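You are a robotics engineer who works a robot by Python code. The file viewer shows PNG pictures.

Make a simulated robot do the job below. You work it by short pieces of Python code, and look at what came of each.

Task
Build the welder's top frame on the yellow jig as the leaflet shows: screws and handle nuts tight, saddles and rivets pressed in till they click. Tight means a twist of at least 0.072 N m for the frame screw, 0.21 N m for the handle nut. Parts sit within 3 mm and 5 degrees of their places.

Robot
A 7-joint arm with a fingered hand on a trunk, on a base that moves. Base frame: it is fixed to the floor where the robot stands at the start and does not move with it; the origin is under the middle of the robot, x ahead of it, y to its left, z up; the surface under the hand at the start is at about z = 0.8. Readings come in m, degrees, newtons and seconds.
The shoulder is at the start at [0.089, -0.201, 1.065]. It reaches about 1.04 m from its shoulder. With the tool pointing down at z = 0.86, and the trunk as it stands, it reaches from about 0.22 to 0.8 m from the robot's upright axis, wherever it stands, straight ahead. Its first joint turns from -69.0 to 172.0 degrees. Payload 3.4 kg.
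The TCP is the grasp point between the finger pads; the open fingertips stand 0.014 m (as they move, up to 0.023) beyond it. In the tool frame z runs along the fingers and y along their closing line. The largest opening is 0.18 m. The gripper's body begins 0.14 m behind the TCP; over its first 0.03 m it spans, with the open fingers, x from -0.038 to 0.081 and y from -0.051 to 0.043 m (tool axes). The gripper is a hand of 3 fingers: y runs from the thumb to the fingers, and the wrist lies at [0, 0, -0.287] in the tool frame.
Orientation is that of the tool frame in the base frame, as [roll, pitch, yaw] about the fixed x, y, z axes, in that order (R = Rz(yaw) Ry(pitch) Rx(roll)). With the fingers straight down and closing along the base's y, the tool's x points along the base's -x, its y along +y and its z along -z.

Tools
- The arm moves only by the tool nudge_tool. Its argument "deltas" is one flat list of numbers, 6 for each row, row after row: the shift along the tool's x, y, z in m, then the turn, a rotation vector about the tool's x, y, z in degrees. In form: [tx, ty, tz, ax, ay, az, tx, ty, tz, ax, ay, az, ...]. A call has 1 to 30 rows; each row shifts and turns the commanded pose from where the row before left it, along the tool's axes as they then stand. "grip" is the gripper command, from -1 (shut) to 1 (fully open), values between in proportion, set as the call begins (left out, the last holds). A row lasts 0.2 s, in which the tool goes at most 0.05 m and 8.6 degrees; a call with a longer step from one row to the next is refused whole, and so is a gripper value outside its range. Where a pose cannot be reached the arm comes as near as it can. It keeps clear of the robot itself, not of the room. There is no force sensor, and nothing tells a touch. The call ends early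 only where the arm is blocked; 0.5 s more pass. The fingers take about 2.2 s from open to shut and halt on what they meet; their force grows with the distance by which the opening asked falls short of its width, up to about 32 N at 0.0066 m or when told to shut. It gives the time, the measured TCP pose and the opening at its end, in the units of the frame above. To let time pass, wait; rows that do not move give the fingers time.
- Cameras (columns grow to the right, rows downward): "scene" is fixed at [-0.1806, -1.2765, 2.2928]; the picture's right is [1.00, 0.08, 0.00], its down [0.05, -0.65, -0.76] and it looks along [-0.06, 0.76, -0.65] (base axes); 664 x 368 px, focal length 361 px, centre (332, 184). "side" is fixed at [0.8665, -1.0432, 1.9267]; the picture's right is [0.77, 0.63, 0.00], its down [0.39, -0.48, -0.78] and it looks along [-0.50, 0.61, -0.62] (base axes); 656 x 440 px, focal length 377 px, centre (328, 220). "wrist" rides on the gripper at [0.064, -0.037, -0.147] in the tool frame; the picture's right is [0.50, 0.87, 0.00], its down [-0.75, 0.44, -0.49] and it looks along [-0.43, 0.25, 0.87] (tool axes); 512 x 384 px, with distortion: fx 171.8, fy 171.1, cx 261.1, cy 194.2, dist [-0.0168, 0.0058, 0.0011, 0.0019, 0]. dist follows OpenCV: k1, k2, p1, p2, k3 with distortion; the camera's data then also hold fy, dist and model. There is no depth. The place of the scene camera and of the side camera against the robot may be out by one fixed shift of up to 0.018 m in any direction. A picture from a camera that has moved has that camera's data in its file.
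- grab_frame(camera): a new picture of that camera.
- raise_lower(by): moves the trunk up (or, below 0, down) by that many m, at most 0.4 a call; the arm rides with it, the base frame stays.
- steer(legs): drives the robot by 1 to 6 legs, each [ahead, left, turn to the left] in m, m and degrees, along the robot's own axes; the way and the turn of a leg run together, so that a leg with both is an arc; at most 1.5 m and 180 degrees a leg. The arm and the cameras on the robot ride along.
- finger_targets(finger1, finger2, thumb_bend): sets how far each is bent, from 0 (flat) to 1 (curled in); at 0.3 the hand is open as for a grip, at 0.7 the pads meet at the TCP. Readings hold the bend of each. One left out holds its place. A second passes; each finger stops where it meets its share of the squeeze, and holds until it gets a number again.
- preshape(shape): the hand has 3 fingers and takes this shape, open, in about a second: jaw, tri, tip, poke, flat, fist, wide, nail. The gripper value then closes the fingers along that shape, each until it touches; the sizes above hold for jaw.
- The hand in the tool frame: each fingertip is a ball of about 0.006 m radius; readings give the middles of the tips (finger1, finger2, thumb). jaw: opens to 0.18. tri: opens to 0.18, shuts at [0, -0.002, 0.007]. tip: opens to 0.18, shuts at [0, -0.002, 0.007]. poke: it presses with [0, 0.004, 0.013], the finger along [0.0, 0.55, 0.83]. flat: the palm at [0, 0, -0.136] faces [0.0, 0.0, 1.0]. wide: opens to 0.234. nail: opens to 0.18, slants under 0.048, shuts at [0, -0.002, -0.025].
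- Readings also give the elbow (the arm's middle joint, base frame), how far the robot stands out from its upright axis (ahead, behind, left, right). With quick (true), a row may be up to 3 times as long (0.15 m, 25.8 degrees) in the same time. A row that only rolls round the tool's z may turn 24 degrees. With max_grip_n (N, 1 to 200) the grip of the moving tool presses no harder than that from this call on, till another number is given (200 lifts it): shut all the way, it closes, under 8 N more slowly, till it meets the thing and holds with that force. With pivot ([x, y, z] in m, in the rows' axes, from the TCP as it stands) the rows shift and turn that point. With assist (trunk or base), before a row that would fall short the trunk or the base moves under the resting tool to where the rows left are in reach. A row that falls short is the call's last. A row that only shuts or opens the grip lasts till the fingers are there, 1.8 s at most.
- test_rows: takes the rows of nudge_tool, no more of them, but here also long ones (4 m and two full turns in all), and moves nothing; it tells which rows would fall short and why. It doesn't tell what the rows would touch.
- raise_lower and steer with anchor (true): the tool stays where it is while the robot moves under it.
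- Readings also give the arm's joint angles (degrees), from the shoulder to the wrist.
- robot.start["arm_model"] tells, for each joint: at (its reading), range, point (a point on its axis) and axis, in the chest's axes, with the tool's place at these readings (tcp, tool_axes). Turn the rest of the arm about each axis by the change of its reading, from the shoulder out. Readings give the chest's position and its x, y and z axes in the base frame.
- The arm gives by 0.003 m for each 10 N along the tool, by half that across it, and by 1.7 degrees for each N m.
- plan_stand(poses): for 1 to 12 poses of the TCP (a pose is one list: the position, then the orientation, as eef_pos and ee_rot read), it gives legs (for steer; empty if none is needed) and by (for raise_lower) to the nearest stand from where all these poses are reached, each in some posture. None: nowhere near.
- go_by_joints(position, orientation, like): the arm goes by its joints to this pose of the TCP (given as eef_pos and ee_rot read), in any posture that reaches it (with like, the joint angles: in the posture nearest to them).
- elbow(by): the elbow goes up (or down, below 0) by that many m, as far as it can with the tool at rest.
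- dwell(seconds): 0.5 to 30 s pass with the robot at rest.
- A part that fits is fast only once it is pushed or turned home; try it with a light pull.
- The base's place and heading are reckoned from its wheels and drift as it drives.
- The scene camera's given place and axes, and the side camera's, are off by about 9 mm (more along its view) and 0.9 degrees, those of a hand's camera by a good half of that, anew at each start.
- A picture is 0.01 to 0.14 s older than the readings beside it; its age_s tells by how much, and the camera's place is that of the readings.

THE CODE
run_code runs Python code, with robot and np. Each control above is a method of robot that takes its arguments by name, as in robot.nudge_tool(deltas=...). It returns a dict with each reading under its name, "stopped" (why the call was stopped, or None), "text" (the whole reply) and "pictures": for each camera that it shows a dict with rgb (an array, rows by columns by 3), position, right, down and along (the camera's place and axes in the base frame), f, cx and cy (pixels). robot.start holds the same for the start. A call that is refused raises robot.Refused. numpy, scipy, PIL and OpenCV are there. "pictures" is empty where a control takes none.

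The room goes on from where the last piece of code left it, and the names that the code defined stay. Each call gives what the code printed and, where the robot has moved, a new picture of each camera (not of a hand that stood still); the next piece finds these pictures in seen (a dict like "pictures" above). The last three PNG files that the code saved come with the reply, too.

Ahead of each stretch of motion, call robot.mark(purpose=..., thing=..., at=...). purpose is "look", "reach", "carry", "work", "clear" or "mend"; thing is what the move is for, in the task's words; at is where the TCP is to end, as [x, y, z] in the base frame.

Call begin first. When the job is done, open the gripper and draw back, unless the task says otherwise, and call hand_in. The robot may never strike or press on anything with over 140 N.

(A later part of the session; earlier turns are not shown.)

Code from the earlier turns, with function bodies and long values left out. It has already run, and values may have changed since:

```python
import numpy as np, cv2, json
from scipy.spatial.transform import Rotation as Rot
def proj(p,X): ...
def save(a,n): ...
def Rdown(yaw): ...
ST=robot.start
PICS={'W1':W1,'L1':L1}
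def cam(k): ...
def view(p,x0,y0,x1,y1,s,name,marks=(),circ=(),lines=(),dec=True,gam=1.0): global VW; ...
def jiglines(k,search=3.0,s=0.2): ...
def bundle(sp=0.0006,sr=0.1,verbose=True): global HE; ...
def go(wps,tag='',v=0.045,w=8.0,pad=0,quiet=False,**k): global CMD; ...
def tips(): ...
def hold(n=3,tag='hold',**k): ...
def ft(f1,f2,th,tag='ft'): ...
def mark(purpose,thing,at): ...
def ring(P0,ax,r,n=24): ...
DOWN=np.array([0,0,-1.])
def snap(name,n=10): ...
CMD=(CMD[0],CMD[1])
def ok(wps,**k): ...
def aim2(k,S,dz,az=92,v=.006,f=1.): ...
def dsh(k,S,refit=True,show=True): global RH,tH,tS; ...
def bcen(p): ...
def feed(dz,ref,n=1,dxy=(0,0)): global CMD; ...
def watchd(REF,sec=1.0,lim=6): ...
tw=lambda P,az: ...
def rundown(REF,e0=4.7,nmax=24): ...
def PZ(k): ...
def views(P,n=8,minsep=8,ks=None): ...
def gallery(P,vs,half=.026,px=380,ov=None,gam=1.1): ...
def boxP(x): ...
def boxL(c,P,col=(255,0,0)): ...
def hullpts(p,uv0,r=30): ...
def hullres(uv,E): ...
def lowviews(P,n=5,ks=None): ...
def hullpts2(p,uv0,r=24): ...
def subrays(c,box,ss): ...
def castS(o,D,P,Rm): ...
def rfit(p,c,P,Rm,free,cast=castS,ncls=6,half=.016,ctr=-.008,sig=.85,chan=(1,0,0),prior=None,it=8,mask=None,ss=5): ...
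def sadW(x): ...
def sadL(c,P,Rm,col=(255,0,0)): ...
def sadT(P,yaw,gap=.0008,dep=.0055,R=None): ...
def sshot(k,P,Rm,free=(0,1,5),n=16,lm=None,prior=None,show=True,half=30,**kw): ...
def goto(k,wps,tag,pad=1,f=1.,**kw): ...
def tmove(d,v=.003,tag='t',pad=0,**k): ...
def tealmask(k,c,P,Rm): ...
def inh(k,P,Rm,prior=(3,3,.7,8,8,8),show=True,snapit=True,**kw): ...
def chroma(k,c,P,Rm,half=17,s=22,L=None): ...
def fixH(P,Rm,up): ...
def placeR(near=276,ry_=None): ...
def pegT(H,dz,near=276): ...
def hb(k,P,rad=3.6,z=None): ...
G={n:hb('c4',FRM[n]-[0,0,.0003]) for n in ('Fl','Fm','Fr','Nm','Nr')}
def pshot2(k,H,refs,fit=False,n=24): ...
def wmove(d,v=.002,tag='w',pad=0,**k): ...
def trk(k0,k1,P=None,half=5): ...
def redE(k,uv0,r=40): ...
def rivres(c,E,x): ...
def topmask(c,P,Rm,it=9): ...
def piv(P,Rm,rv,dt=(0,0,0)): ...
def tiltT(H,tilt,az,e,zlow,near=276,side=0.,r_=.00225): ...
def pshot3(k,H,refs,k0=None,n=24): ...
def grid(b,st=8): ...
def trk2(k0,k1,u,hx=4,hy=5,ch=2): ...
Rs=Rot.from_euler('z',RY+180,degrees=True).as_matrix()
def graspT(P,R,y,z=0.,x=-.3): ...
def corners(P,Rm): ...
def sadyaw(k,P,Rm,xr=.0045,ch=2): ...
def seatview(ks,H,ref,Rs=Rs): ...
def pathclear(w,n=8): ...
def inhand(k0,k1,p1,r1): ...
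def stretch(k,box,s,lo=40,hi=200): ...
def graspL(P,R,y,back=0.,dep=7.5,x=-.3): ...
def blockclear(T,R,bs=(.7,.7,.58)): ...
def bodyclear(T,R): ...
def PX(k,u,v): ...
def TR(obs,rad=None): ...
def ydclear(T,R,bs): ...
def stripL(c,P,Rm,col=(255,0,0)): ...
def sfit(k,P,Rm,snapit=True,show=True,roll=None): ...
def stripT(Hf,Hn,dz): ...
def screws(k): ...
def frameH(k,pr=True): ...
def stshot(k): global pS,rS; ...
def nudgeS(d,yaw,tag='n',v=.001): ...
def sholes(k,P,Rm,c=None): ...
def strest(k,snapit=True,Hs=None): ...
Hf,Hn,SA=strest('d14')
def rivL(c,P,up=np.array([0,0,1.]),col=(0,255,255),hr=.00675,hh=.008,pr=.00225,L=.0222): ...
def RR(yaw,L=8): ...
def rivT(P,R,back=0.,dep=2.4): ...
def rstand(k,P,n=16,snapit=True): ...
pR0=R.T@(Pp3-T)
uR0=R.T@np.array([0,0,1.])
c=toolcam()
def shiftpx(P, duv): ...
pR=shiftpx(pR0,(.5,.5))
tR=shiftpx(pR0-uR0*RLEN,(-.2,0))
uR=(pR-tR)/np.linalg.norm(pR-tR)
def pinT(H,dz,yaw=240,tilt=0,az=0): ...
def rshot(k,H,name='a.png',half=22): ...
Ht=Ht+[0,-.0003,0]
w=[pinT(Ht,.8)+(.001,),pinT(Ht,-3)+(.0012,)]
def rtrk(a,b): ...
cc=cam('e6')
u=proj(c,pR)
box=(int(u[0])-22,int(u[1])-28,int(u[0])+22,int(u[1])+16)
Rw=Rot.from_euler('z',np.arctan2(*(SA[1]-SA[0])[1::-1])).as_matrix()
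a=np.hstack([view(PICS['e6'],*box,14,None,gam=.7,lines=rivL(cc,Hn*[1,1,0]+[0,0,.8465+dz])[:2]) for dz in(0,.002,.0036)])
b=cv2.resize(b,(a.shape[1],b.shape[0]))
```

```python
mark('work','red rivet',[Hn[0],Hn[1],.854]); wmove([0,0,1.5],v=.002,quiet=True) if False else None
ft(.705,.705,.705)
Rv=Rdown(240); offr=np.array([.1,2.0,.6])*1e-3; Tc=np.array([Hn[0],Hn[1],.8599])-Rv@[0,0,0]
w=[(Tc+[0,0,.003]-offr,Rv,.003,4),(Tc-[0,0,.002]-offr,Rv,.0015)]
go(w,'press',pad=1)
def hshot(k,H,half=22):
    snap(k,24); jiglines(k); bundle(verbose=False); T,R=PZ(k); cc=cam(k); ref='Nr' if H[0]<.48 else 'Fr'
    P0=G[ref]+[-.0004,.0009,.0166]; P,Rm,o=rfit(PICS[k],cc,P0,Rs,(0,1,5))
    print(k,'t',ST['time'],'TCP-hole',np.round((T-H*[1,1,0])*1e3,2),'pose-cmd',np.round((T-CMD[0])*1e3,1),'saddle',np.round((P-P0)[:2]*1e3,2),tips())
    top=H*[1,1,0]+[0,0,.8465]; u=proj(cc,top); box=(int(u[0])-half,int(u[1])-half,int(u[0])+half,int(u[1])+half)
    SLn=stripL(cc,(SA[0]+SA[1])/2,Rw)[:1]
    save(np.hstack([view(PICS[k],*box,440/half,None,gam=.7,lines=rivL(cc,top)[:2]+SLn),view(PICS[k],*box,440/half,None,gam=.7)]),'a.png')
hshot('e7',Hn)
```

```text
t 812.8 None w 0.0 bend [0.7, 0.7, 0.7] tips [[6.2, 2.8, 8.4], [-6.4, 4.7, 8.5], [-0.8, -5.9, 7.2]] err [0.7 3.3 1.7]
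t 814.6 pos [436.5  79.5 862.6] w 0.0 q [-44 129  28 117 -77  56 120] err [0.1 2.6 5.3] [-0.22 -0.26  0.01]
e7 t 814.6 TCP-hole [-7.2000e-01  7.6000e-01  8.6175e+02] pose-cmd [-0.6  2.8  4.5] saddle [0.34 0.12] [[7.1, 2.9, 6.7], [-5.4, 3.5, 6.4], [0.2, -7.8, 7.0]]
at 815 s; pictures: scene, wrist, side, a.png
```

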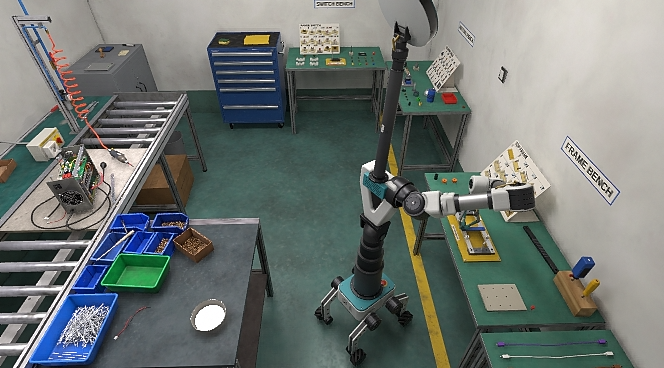

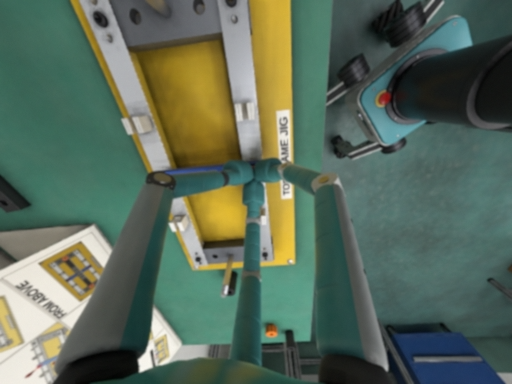

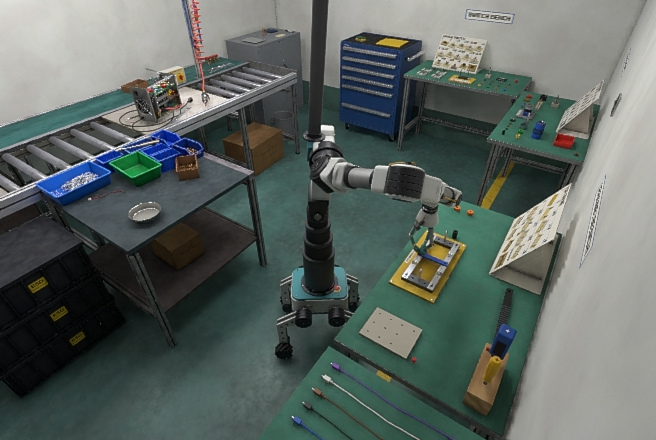

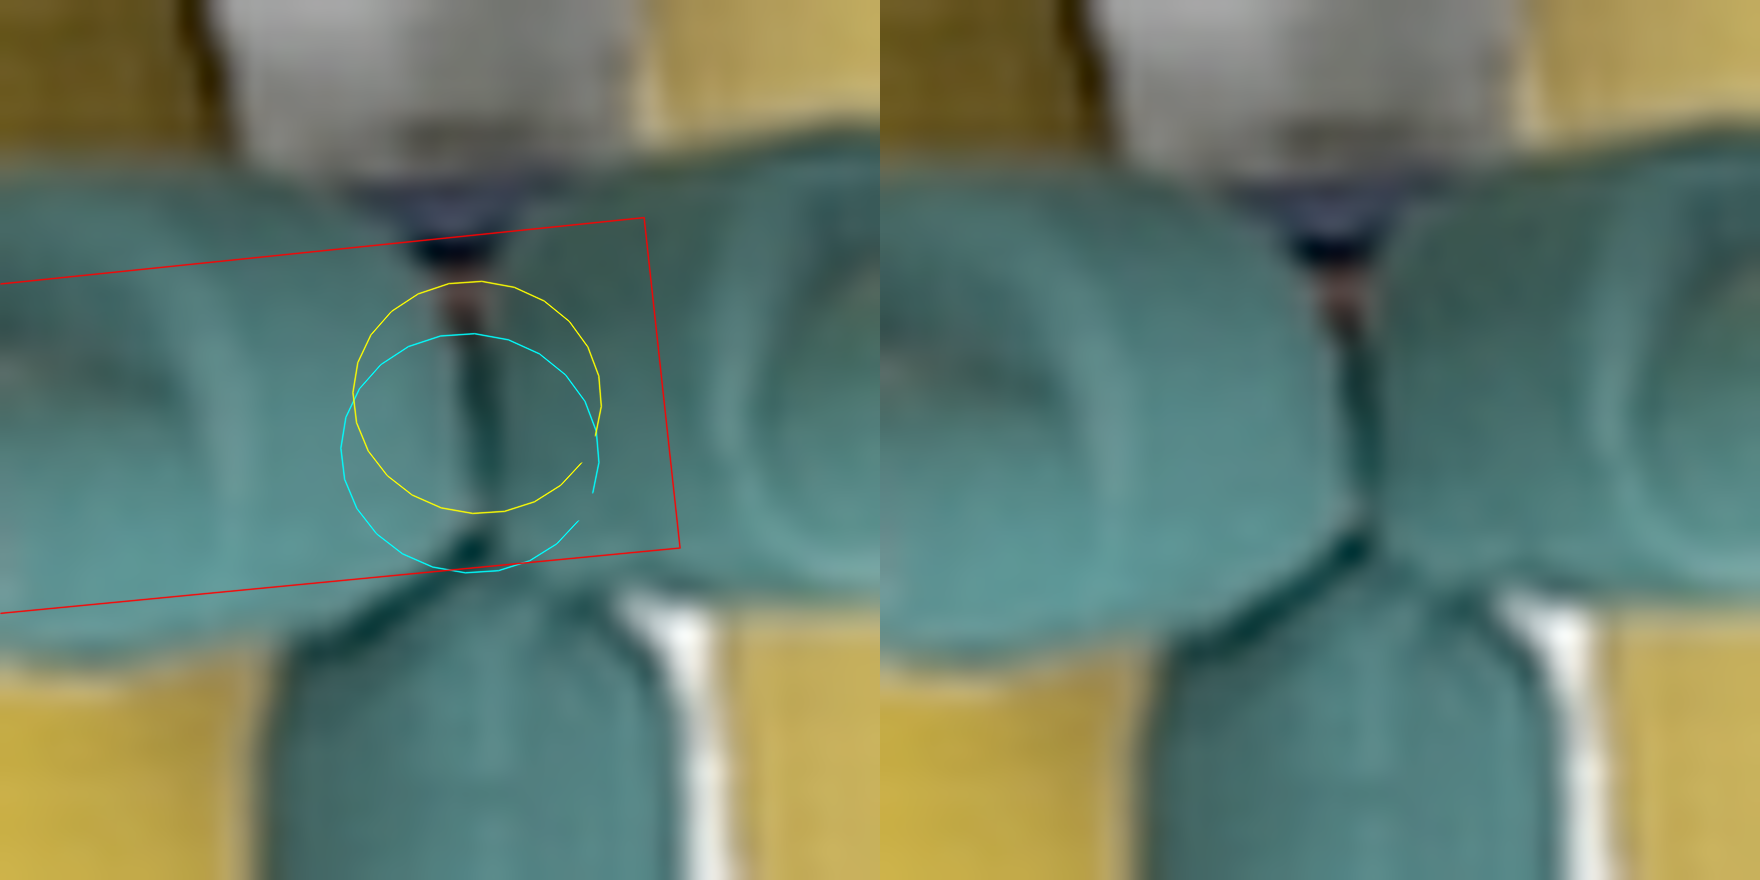

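```python
mark('work','red rivet',CMD[0]-[0,0,.004]); wmove([0,0,-4],v=.001,pad=1); hshot('e8',Hn)
```

```text
t 815.8 pos [435.9  79.6 862. ] w 0.0 q [-44 129  28 117 -78  56 120] err [-0.5  2.7  8.7] [-0.2  -0.62  0.01]
e8 t 815.8 TCP-hole [-1.400e-01  6.800e-01  8.619e+02] pose-cmd [-0.   2.7  8.6] saddle [0.34 0.1 ] [[6.8, 2.2, 7.5], [-5.4, 3.5, 6.4], [0.2, -5.8, 7.3]]
at 816 s; pictures: scene, wrist, side, a.png
```

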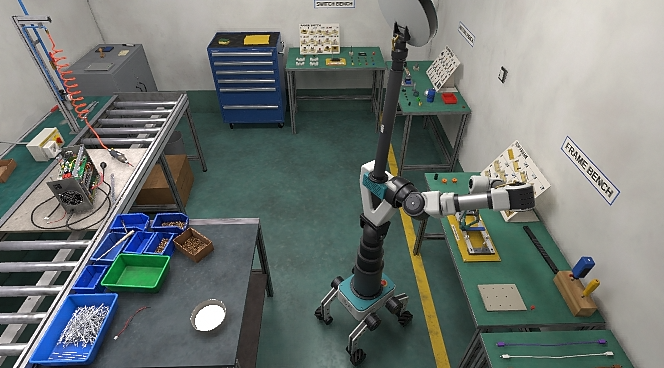

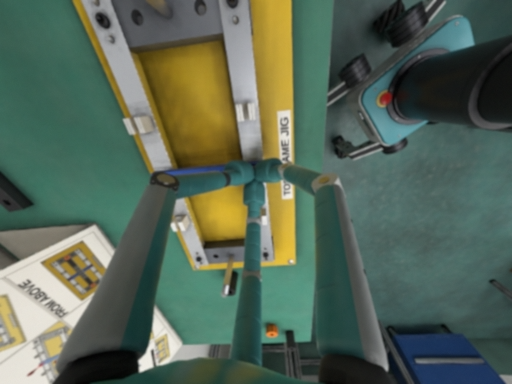

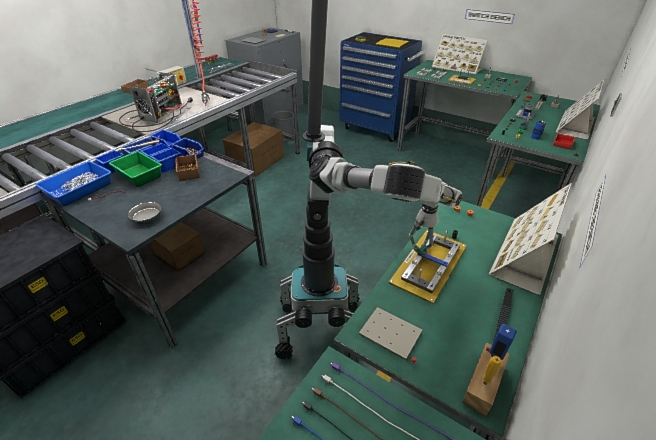

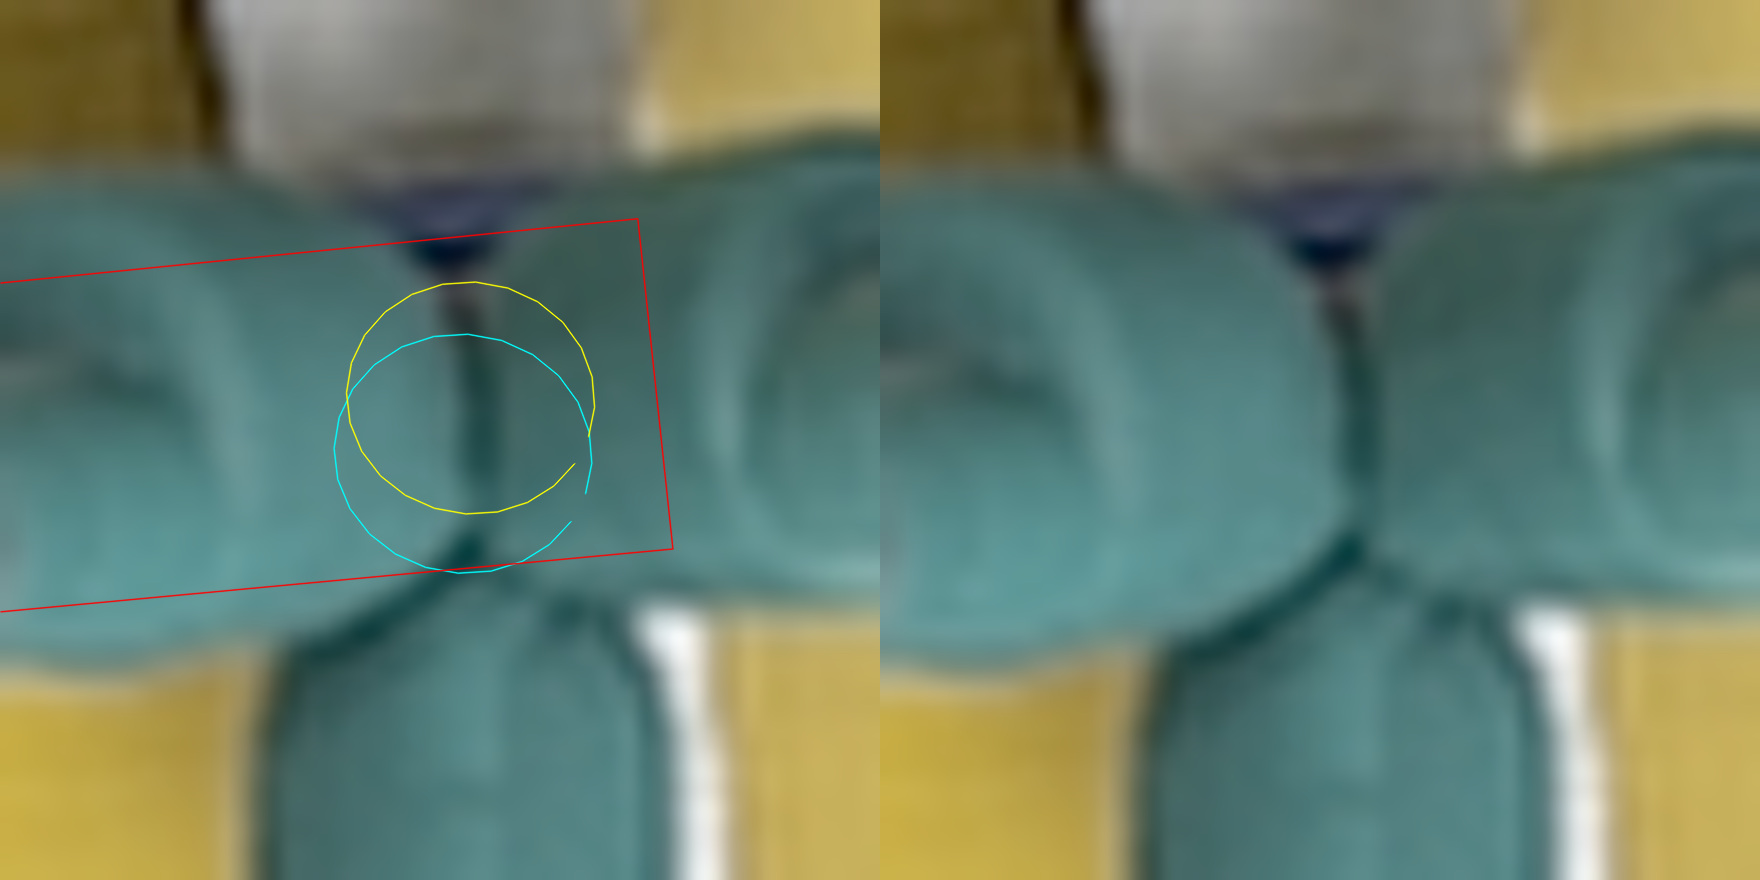

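```python
mark('work','red rivet',[Hn[0],Hn[1],.8545]); wmove([0,0,10.5],v=.004,quiet=True); ft(.655,.655,.655)
Tg=np.array([Hn[0],Hn[1],.8545]); go([(Tg-[-.0003,.0024,.0004],Rv,.004)],'down',pad=1); hshot('e9',Hn)
```

```text
t 818.1 None w 0.0146 bend [0.65, 0.65, 0.65] tips [[14.9, 8.8, 7.1], [-15.3, 9.3, 6.9], [-1.0, -17.5, 6.6]] err [-0.3  3.7  0.7]
t 819.0 pos [436.7  78.2 856.2] w 0.015 q [-45 129  27 117 -78  55 120] err [-0.1  1.7  2.1] [-0.22 -0.26  0.01]
e9 t 819.0 TCP-hole [ 2.900e-01 -5.000e-02  8.552e+02] pose-cmd [-0.   2.3  1.1] saddle [ 0.31 -0.09] [[14.9, 8.8, 7.1], [-15.3, 9.3, 6.9], [-1.0, -17.5, 6.6]]
at 819 s; pictures: scene, wrist, side, a.png
```

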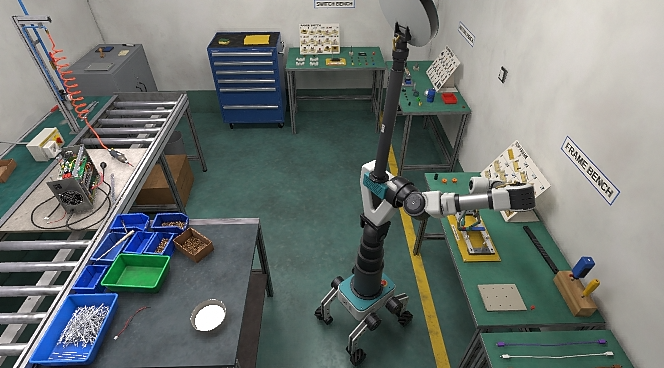

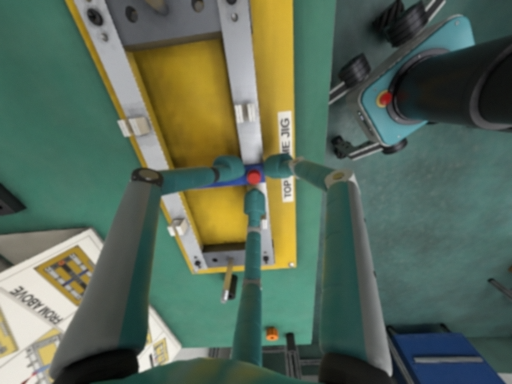

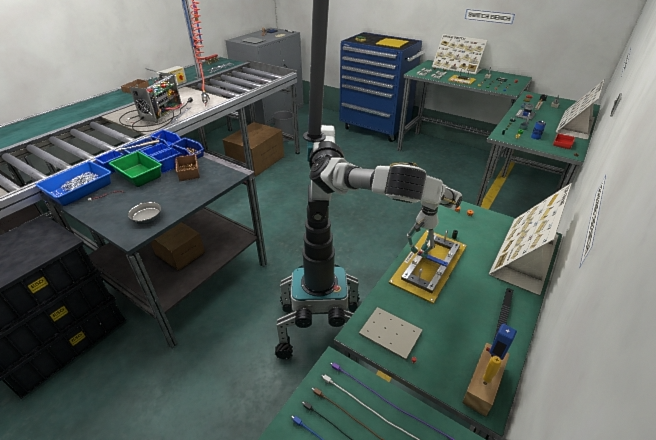

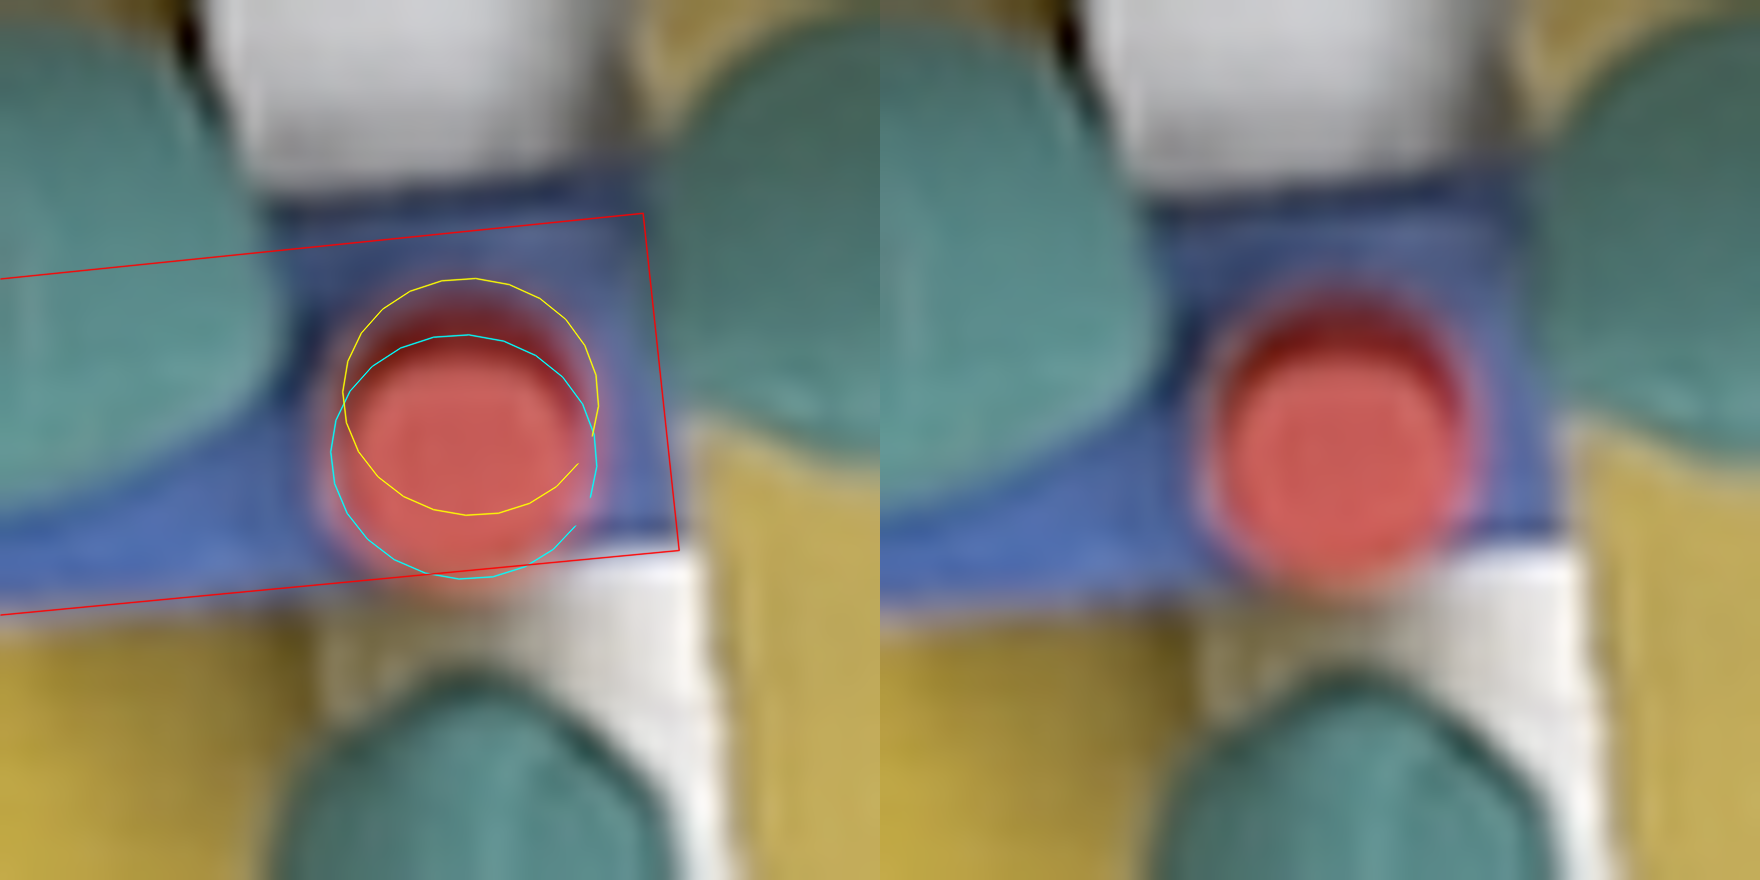

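```python
wmove([0,0,-1.9],v=.002,pad=1); ft(.688,.688,.688); hold(1); hshot('e10',Hn)
mark('work','red rivet',CMD[0]+[0,0,.003]); wmove([0,0,2.6],v=.001,pad=1); hshot('e11',Hn)
top=Hn*[1,1,0]+[0,0,.8465]; u=proj(cam('e10'),top); print('seen',trk2('e10','e11',u+[0,3],3,3,ch=0),'if fast',np.round(proj(cam('e11'),top)-u,2))
box=(int(u[0])-20,int(u[1])-20,int(u[0])+20,int(u[1])+20)
save(np.hstack([view(PICS[k],*box,15,None,gam=.7,lines=rivL(cam(k),top)[:2]) for k in('e9','e10','e11')]),'a.png')
```

```text
t 819.6 pos [437.1  78.9 853.5] w 0.015 q [-45 129  27 117 -78  55 120] err [0.3 2.4 1.3] [-0.22 -0.26  0.02]
t 820.9 None w 0.0049 bend [0.68, 0.68, 0.68] tips [[10.1, 5.0, 7.1], [-10.7, 5.6, 8.0], [0.0, -12.3, 6.8]] err [0.4 2.4 1.8]
t 821.1 w 0.0049 tips [[10.1, 5.0, 7.1], [-10.7, 5.6, 8.0], [0.0, -12.3, 6.8]] err [0.3 2.5 1.7]
e10 t 821.1 TCP-hole [-2.5000e-01 -3.2000e-01  8.5349e+02] pose-cmd [-0.6  2.1  1.3] saddle [0.21 0.08] [[10.1, 5.0, 7.1], [-10.7, 5.6, 8.0], [0.0, -12.3, 6.8]]
t 822.0 pos [436.4  79.8 854.8] w 0.005 q [-45 129  27 117 -78  55 120] err [-0.4  3.3 -0. ] [-0.17 -0.17  0.02]
e11 t 822.0 TCP-hole [ 4.0000e-02 -2.0000e-02  8.5413e+02] pose-cmd [-0.3  2.4 -0.7] saddle [0.21 0.24] [[9.6, 6.3, 7.5], [-10.7, 5.6, 8.0], [0.0, -12.3, 6.8]]
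seen [ 0.01 -0.31] if fast [ 0.31 -0.53]
at 822 s; pictures: scene, wrist, side, a.png
```

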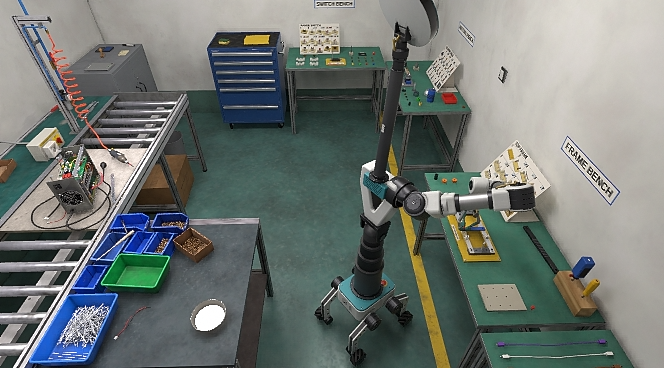

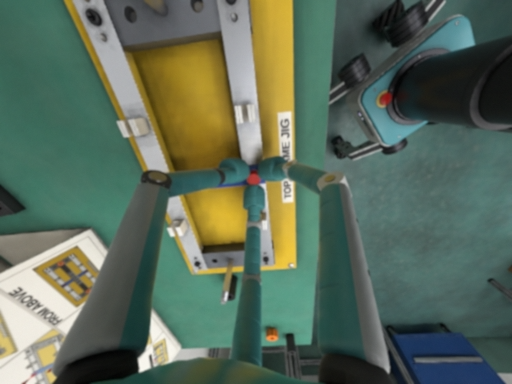

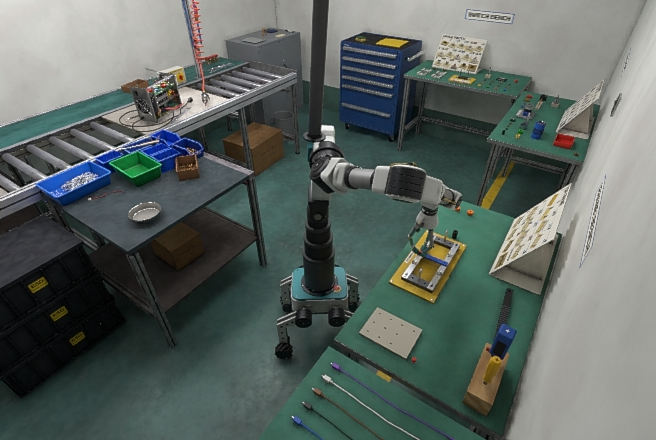

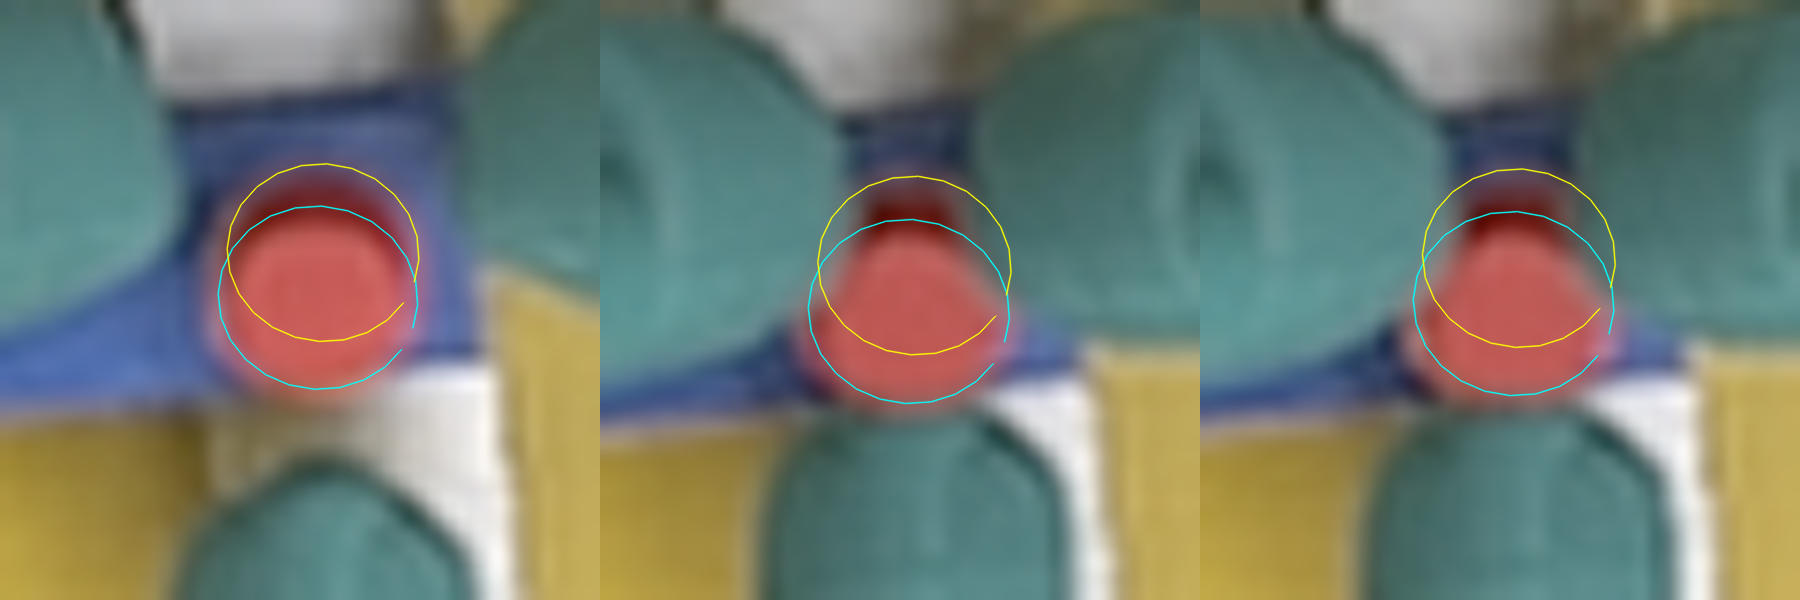

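```python
mark('work','red rivet',CMD[0]+[0,0,.003]); wmove([0,0,3.2],v=.0012,pad=1); hshot('e12',Hn)
print('seen',trk2('e10','e12',u+[0,2],3,3,ch=0),'if fast',np.round(proj(cam('e12'),top)-u,2))
save(np.hstack([view(PICS[k],*box,15,None,gam=.7,lines=rivL(cam(k),top)[:2]) for k in('e10','e11','e12')]),'a.png')
```

```text
t 823.6 pos [436.5  80.5 858. ] w 0.0007 q [-44 129  27 117 -78  56 120] err [-0.3  4.  -0. ] [-0.14 -0.31  0.01]
e12 t 823.6 TCP-hole [3.7000e-01 8.4000e-01 8.5894e+02] pose-cmd [0.1 3.2 0.9] saddle [0.19 0.54] [[7.6, 4.8, 6.5], [-8.0, 5.1, 6.7], [0.2, -8.7, 7.7]]
seen [ 0.71 -1.97] if fast [ 0.85 -3.16]
at 824 s; pictures: scene, wrist, side, a.png
```

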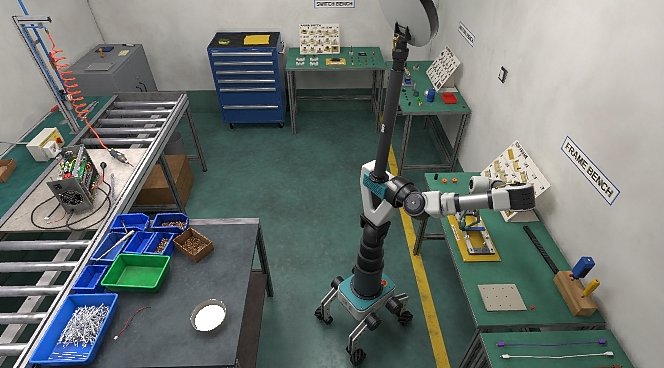

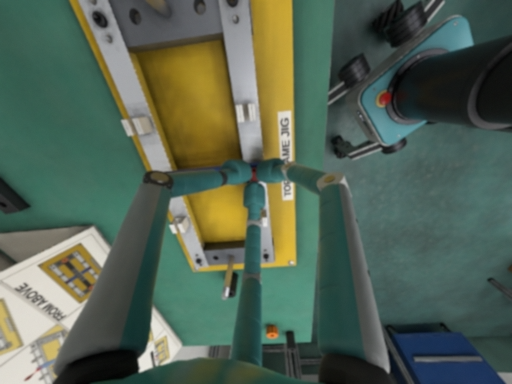

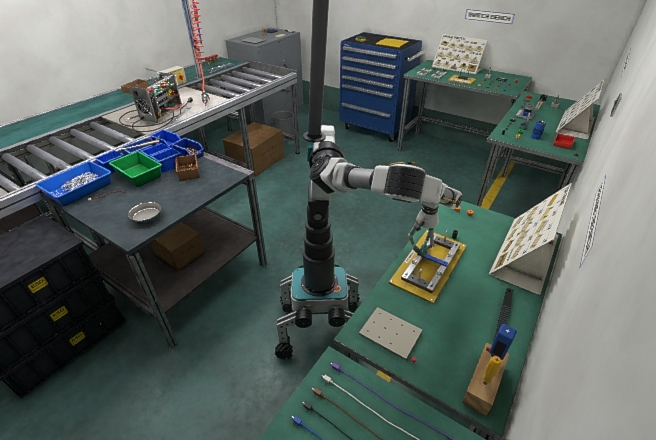

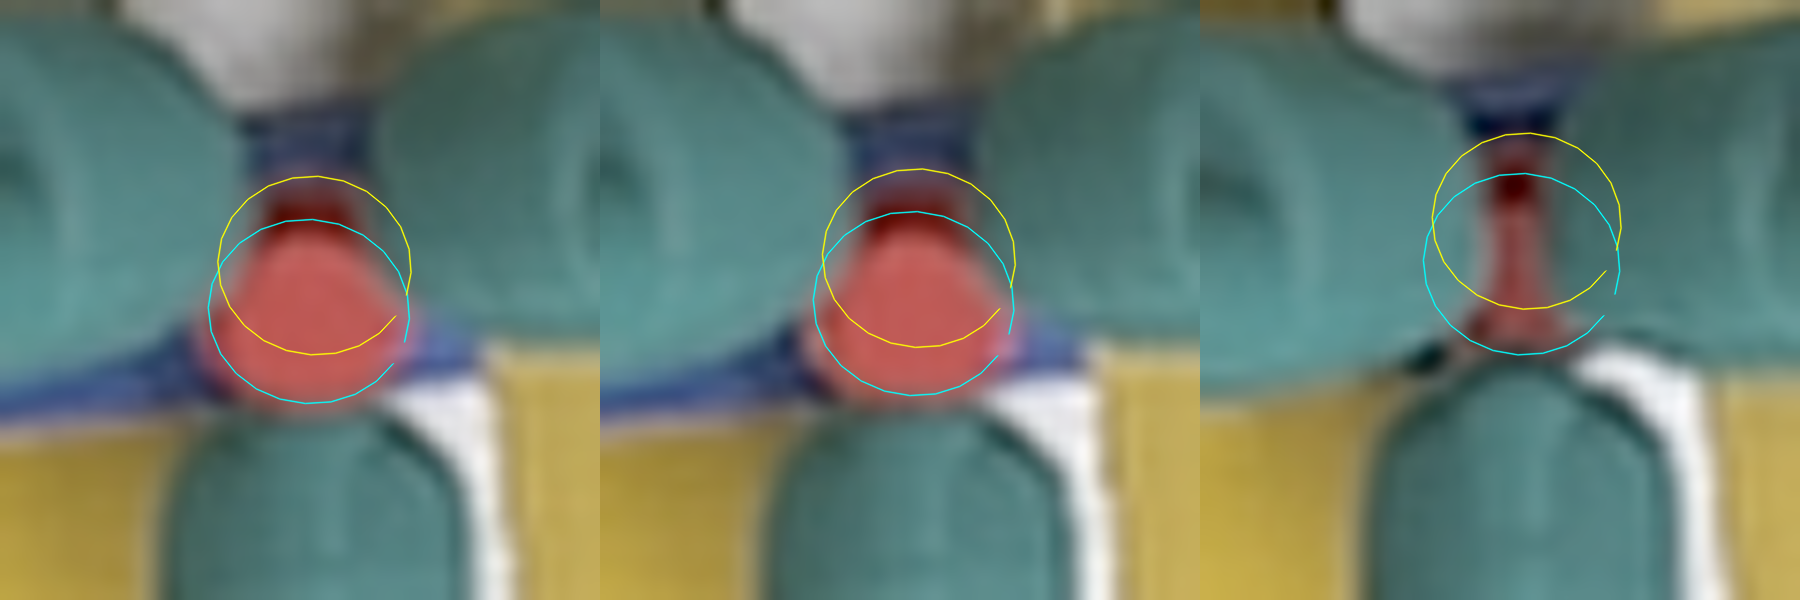

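```python
Pq=np.array([.6577,-.3523,.8232]); Rg=RR(240); Tp,_=rivT(Pq,Rg,20)
w=[(CMD[0]+[.004,0,.022],CMD[1],.015),(np.array([.50,.05,.898]),RR(240,2)),(np.array([.59,-.03,.898]),RR(240,4)),(Tp+[-.005,.04,.022],RR(240)),(Tp-[.0005,.0015,.003],Rg,.022)]
print(ok(w),pathclear(w))
mark('clear','red rivet',w[0][0]); ft(.655,.655,.655)
mark('reach','red rivet',w[-1][0]); go(w,'toq',pad=1)
Pq=rstand('e13',Pq)
```

```text
True 58.1
t 825.0 None w 0.0159 bend [0.65, 0.65, 0.65] tips [[14.6, 8.8, 7.6], [-16.5, 9.3, 7.1], [0.1, -17.9, 6.9]] err [0.6 1.  0.1]
t 829.8 pos [ 657.4 -353.6  848.7] w 0.0159 q [ -32   65   58   74 -108  100   36] err [0.2 1.2 3.4] [-0.25 -0.26 -0.08]
e13 top [ 657.5 -353.2  823.2] res [-0.91 -0.21 -0.05] in tool [ 2.7 -1.6 24.7] pose-cmd [0.2 1.4 2.9] [[14.6, 8.8, 7.6], [-16.5, 9.3, 7.1], [0.1, -17.9, 6.9]]
at 830 s; pictures: scene, wrist, side, a.png
```

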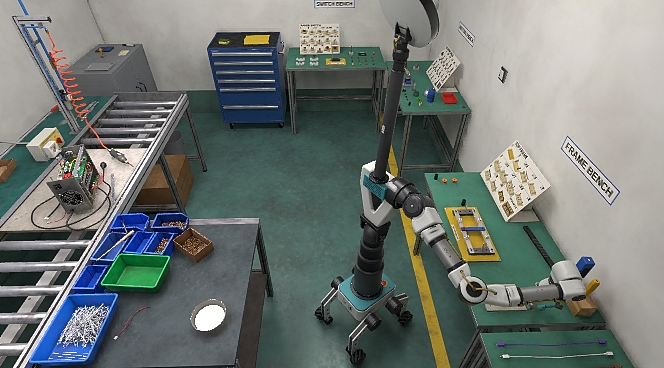

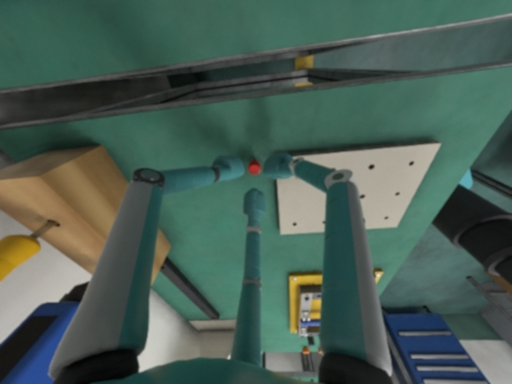

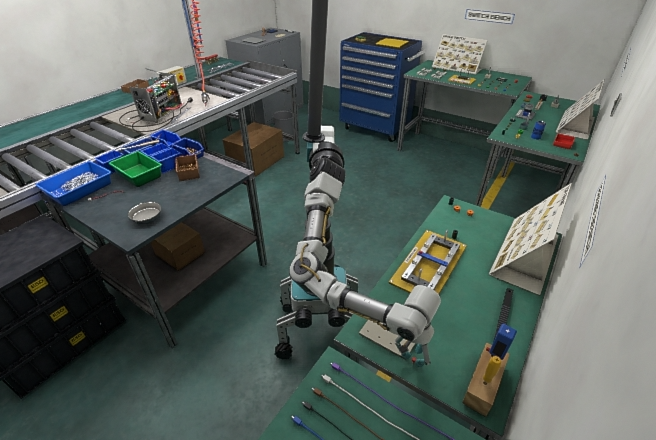

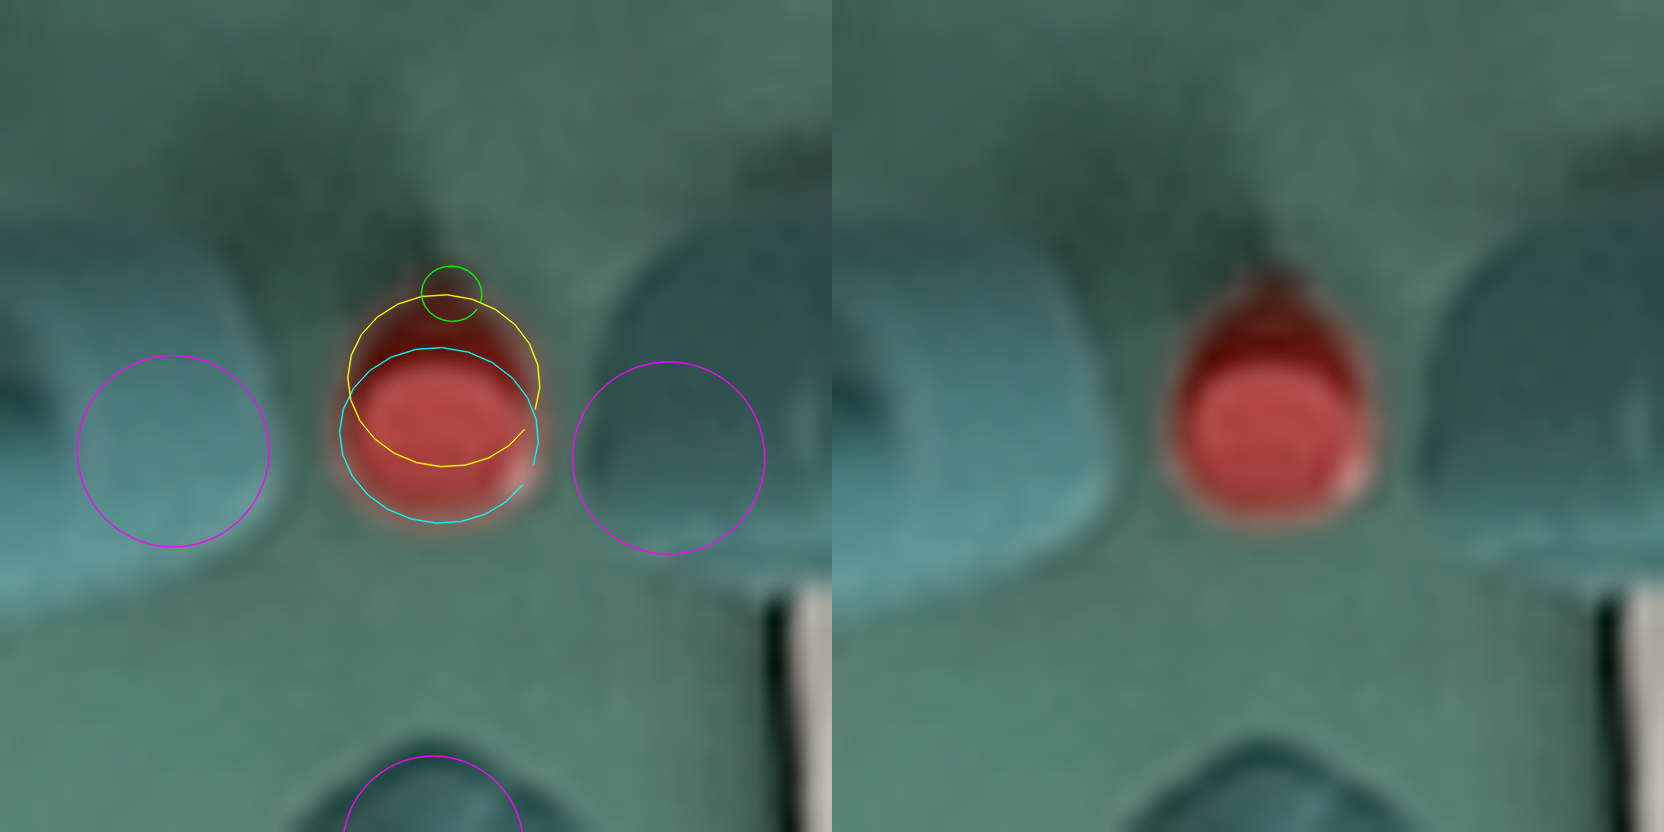

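```python
print(Pq,Rg,CMD[0], tR,pR,uR,pR0,uR0)
mark('reach','second rivet',rivT(Pq,Rg,0,3.3)[0])
goto('e13',[rivT(Pq,Rg,6,3.3)+(.008,),rivT(Pq,Rg,0,3.3)+(.003,)],'rq')
Pq2=rstand('e14',Pq)
```

```text
[ 0.65749993 -0.35321837  0.8232    ] [[-5.00000000e-01 -8.66025404e-01 -8.04918400e-17]
 [-8.57597304e-01  4.95134034e-01  1.39173101e-01]
 [-1.20527441e-01  6.95865505e-02 -9.90268069e-01]] [ 0.6572     -0.3548438   0.84522701] [ 0.00141555 -0.0011031   0.02712934] [-0.00138295  0.00134061  0.00522307] [-0.12594998  0.10998215 -0.98592116] [-0.00111465  0.00062841  0.00514097] [-0.1189165   0.06937635 -0.99047756]
t 831.2 pos [ 657.3 -353.2  827.8] w 0.0159 q [ -32   64   55   73 -107   98   35] err [-0.1  2.4  3.3] [-0.42 -0.13 -0.09]
e14 top [ 657.5 -352.   823.2] res [-0.69 -0.12  0.17] in tool [-1.2 -0.1  4.7] pose-cmd [-0.5  2.1  3.4] [[14.6, 8.8, 7.6], [-16.5, 9.3, 7.1], [0.1, -17.9, 6.9]]
at 831 s; pictures: scene, wrist, side, a.png
```

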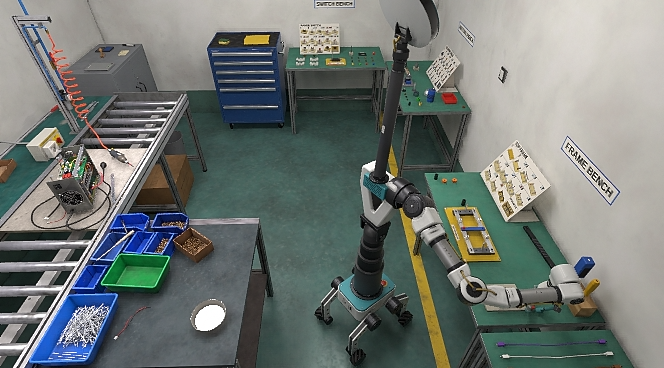

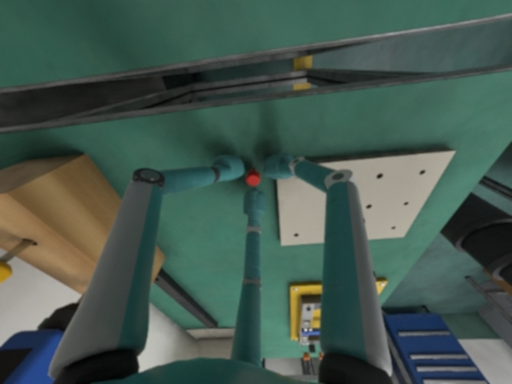

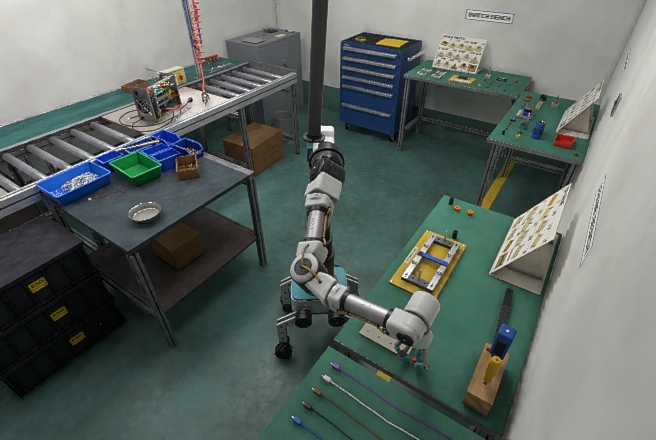

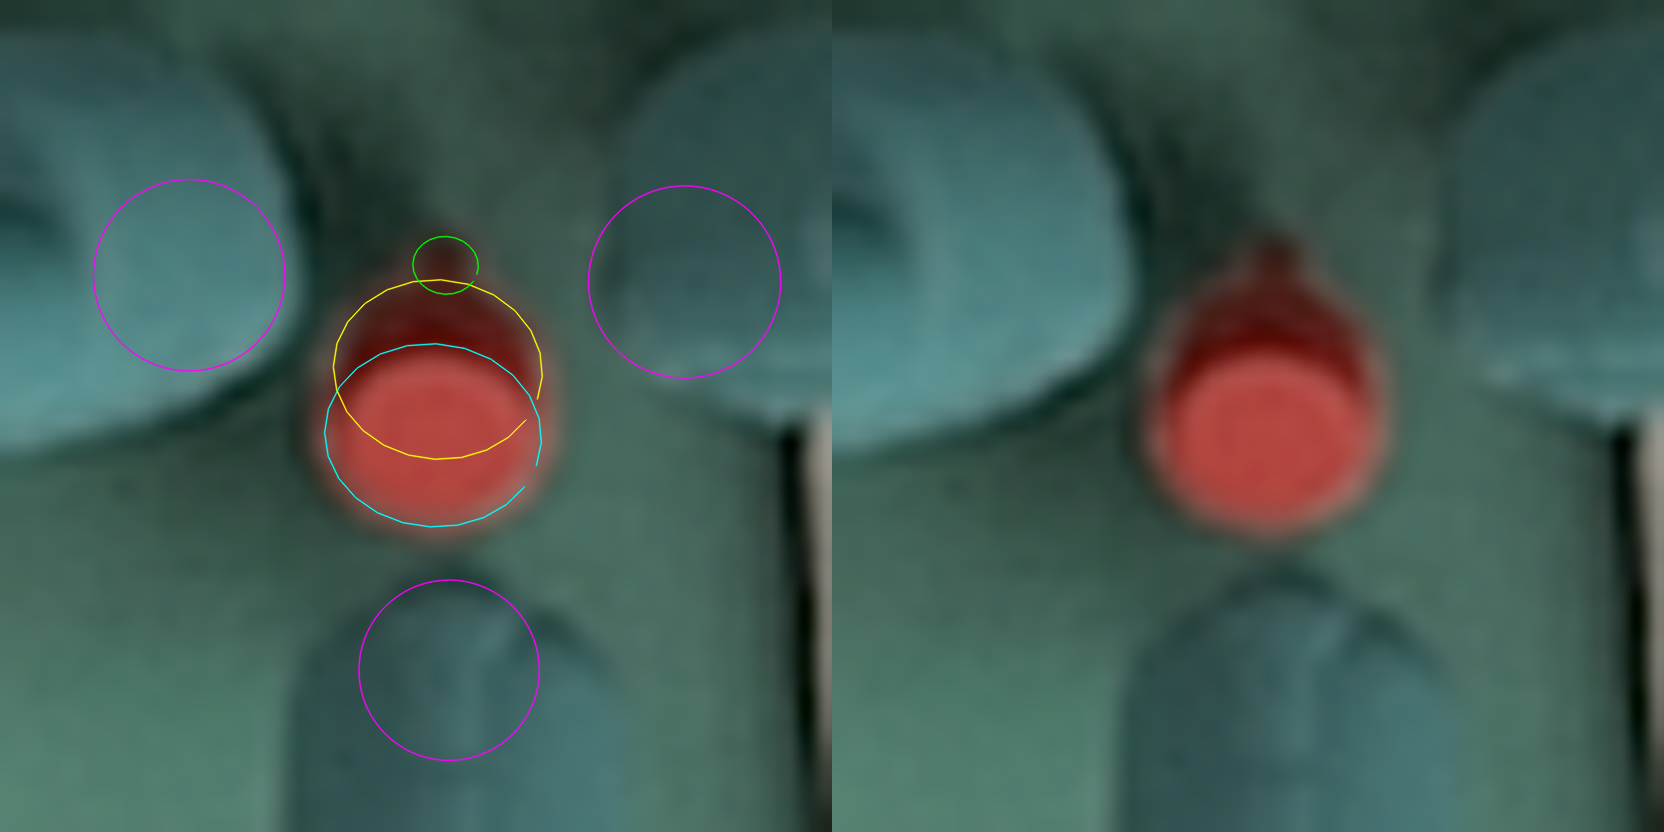

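```python
Pq=Pq2; T,R=PZ('e14'); pR0=R.T@(Pq-T); uR0=R.T@np.array([0,0,1.]); print(pR0,uR0)
ft(.688,.688,.688)
snap('e15',24)
u=proj(c,pR0); box=(int(u[0])-22,int(u[1])-26,int(u[0])+22,int(u[1])+18)
save(np.hstack([view(PICS[k],*box,20,None,gam=.7,lines=rivL(c,pR0,uR0)) for k in('e14','e15')]),'a.png')
```

```text
[-1.15134487e-03 -9.95244543e-05  4.74555889e-03] [-0.11586249  0.07224179 -0.99063465]
t 832.6 None w 0.0047 bend [0.68, 0.67, 0.68] tips [[10.0, 6.2, 8.6], [-9.8, 6.0, 7.7], [0.0, -11.6, 6.2]] err [0.1 2.6 3.5]
at 833 s; pictures: scene, wrist, side, a.png
```

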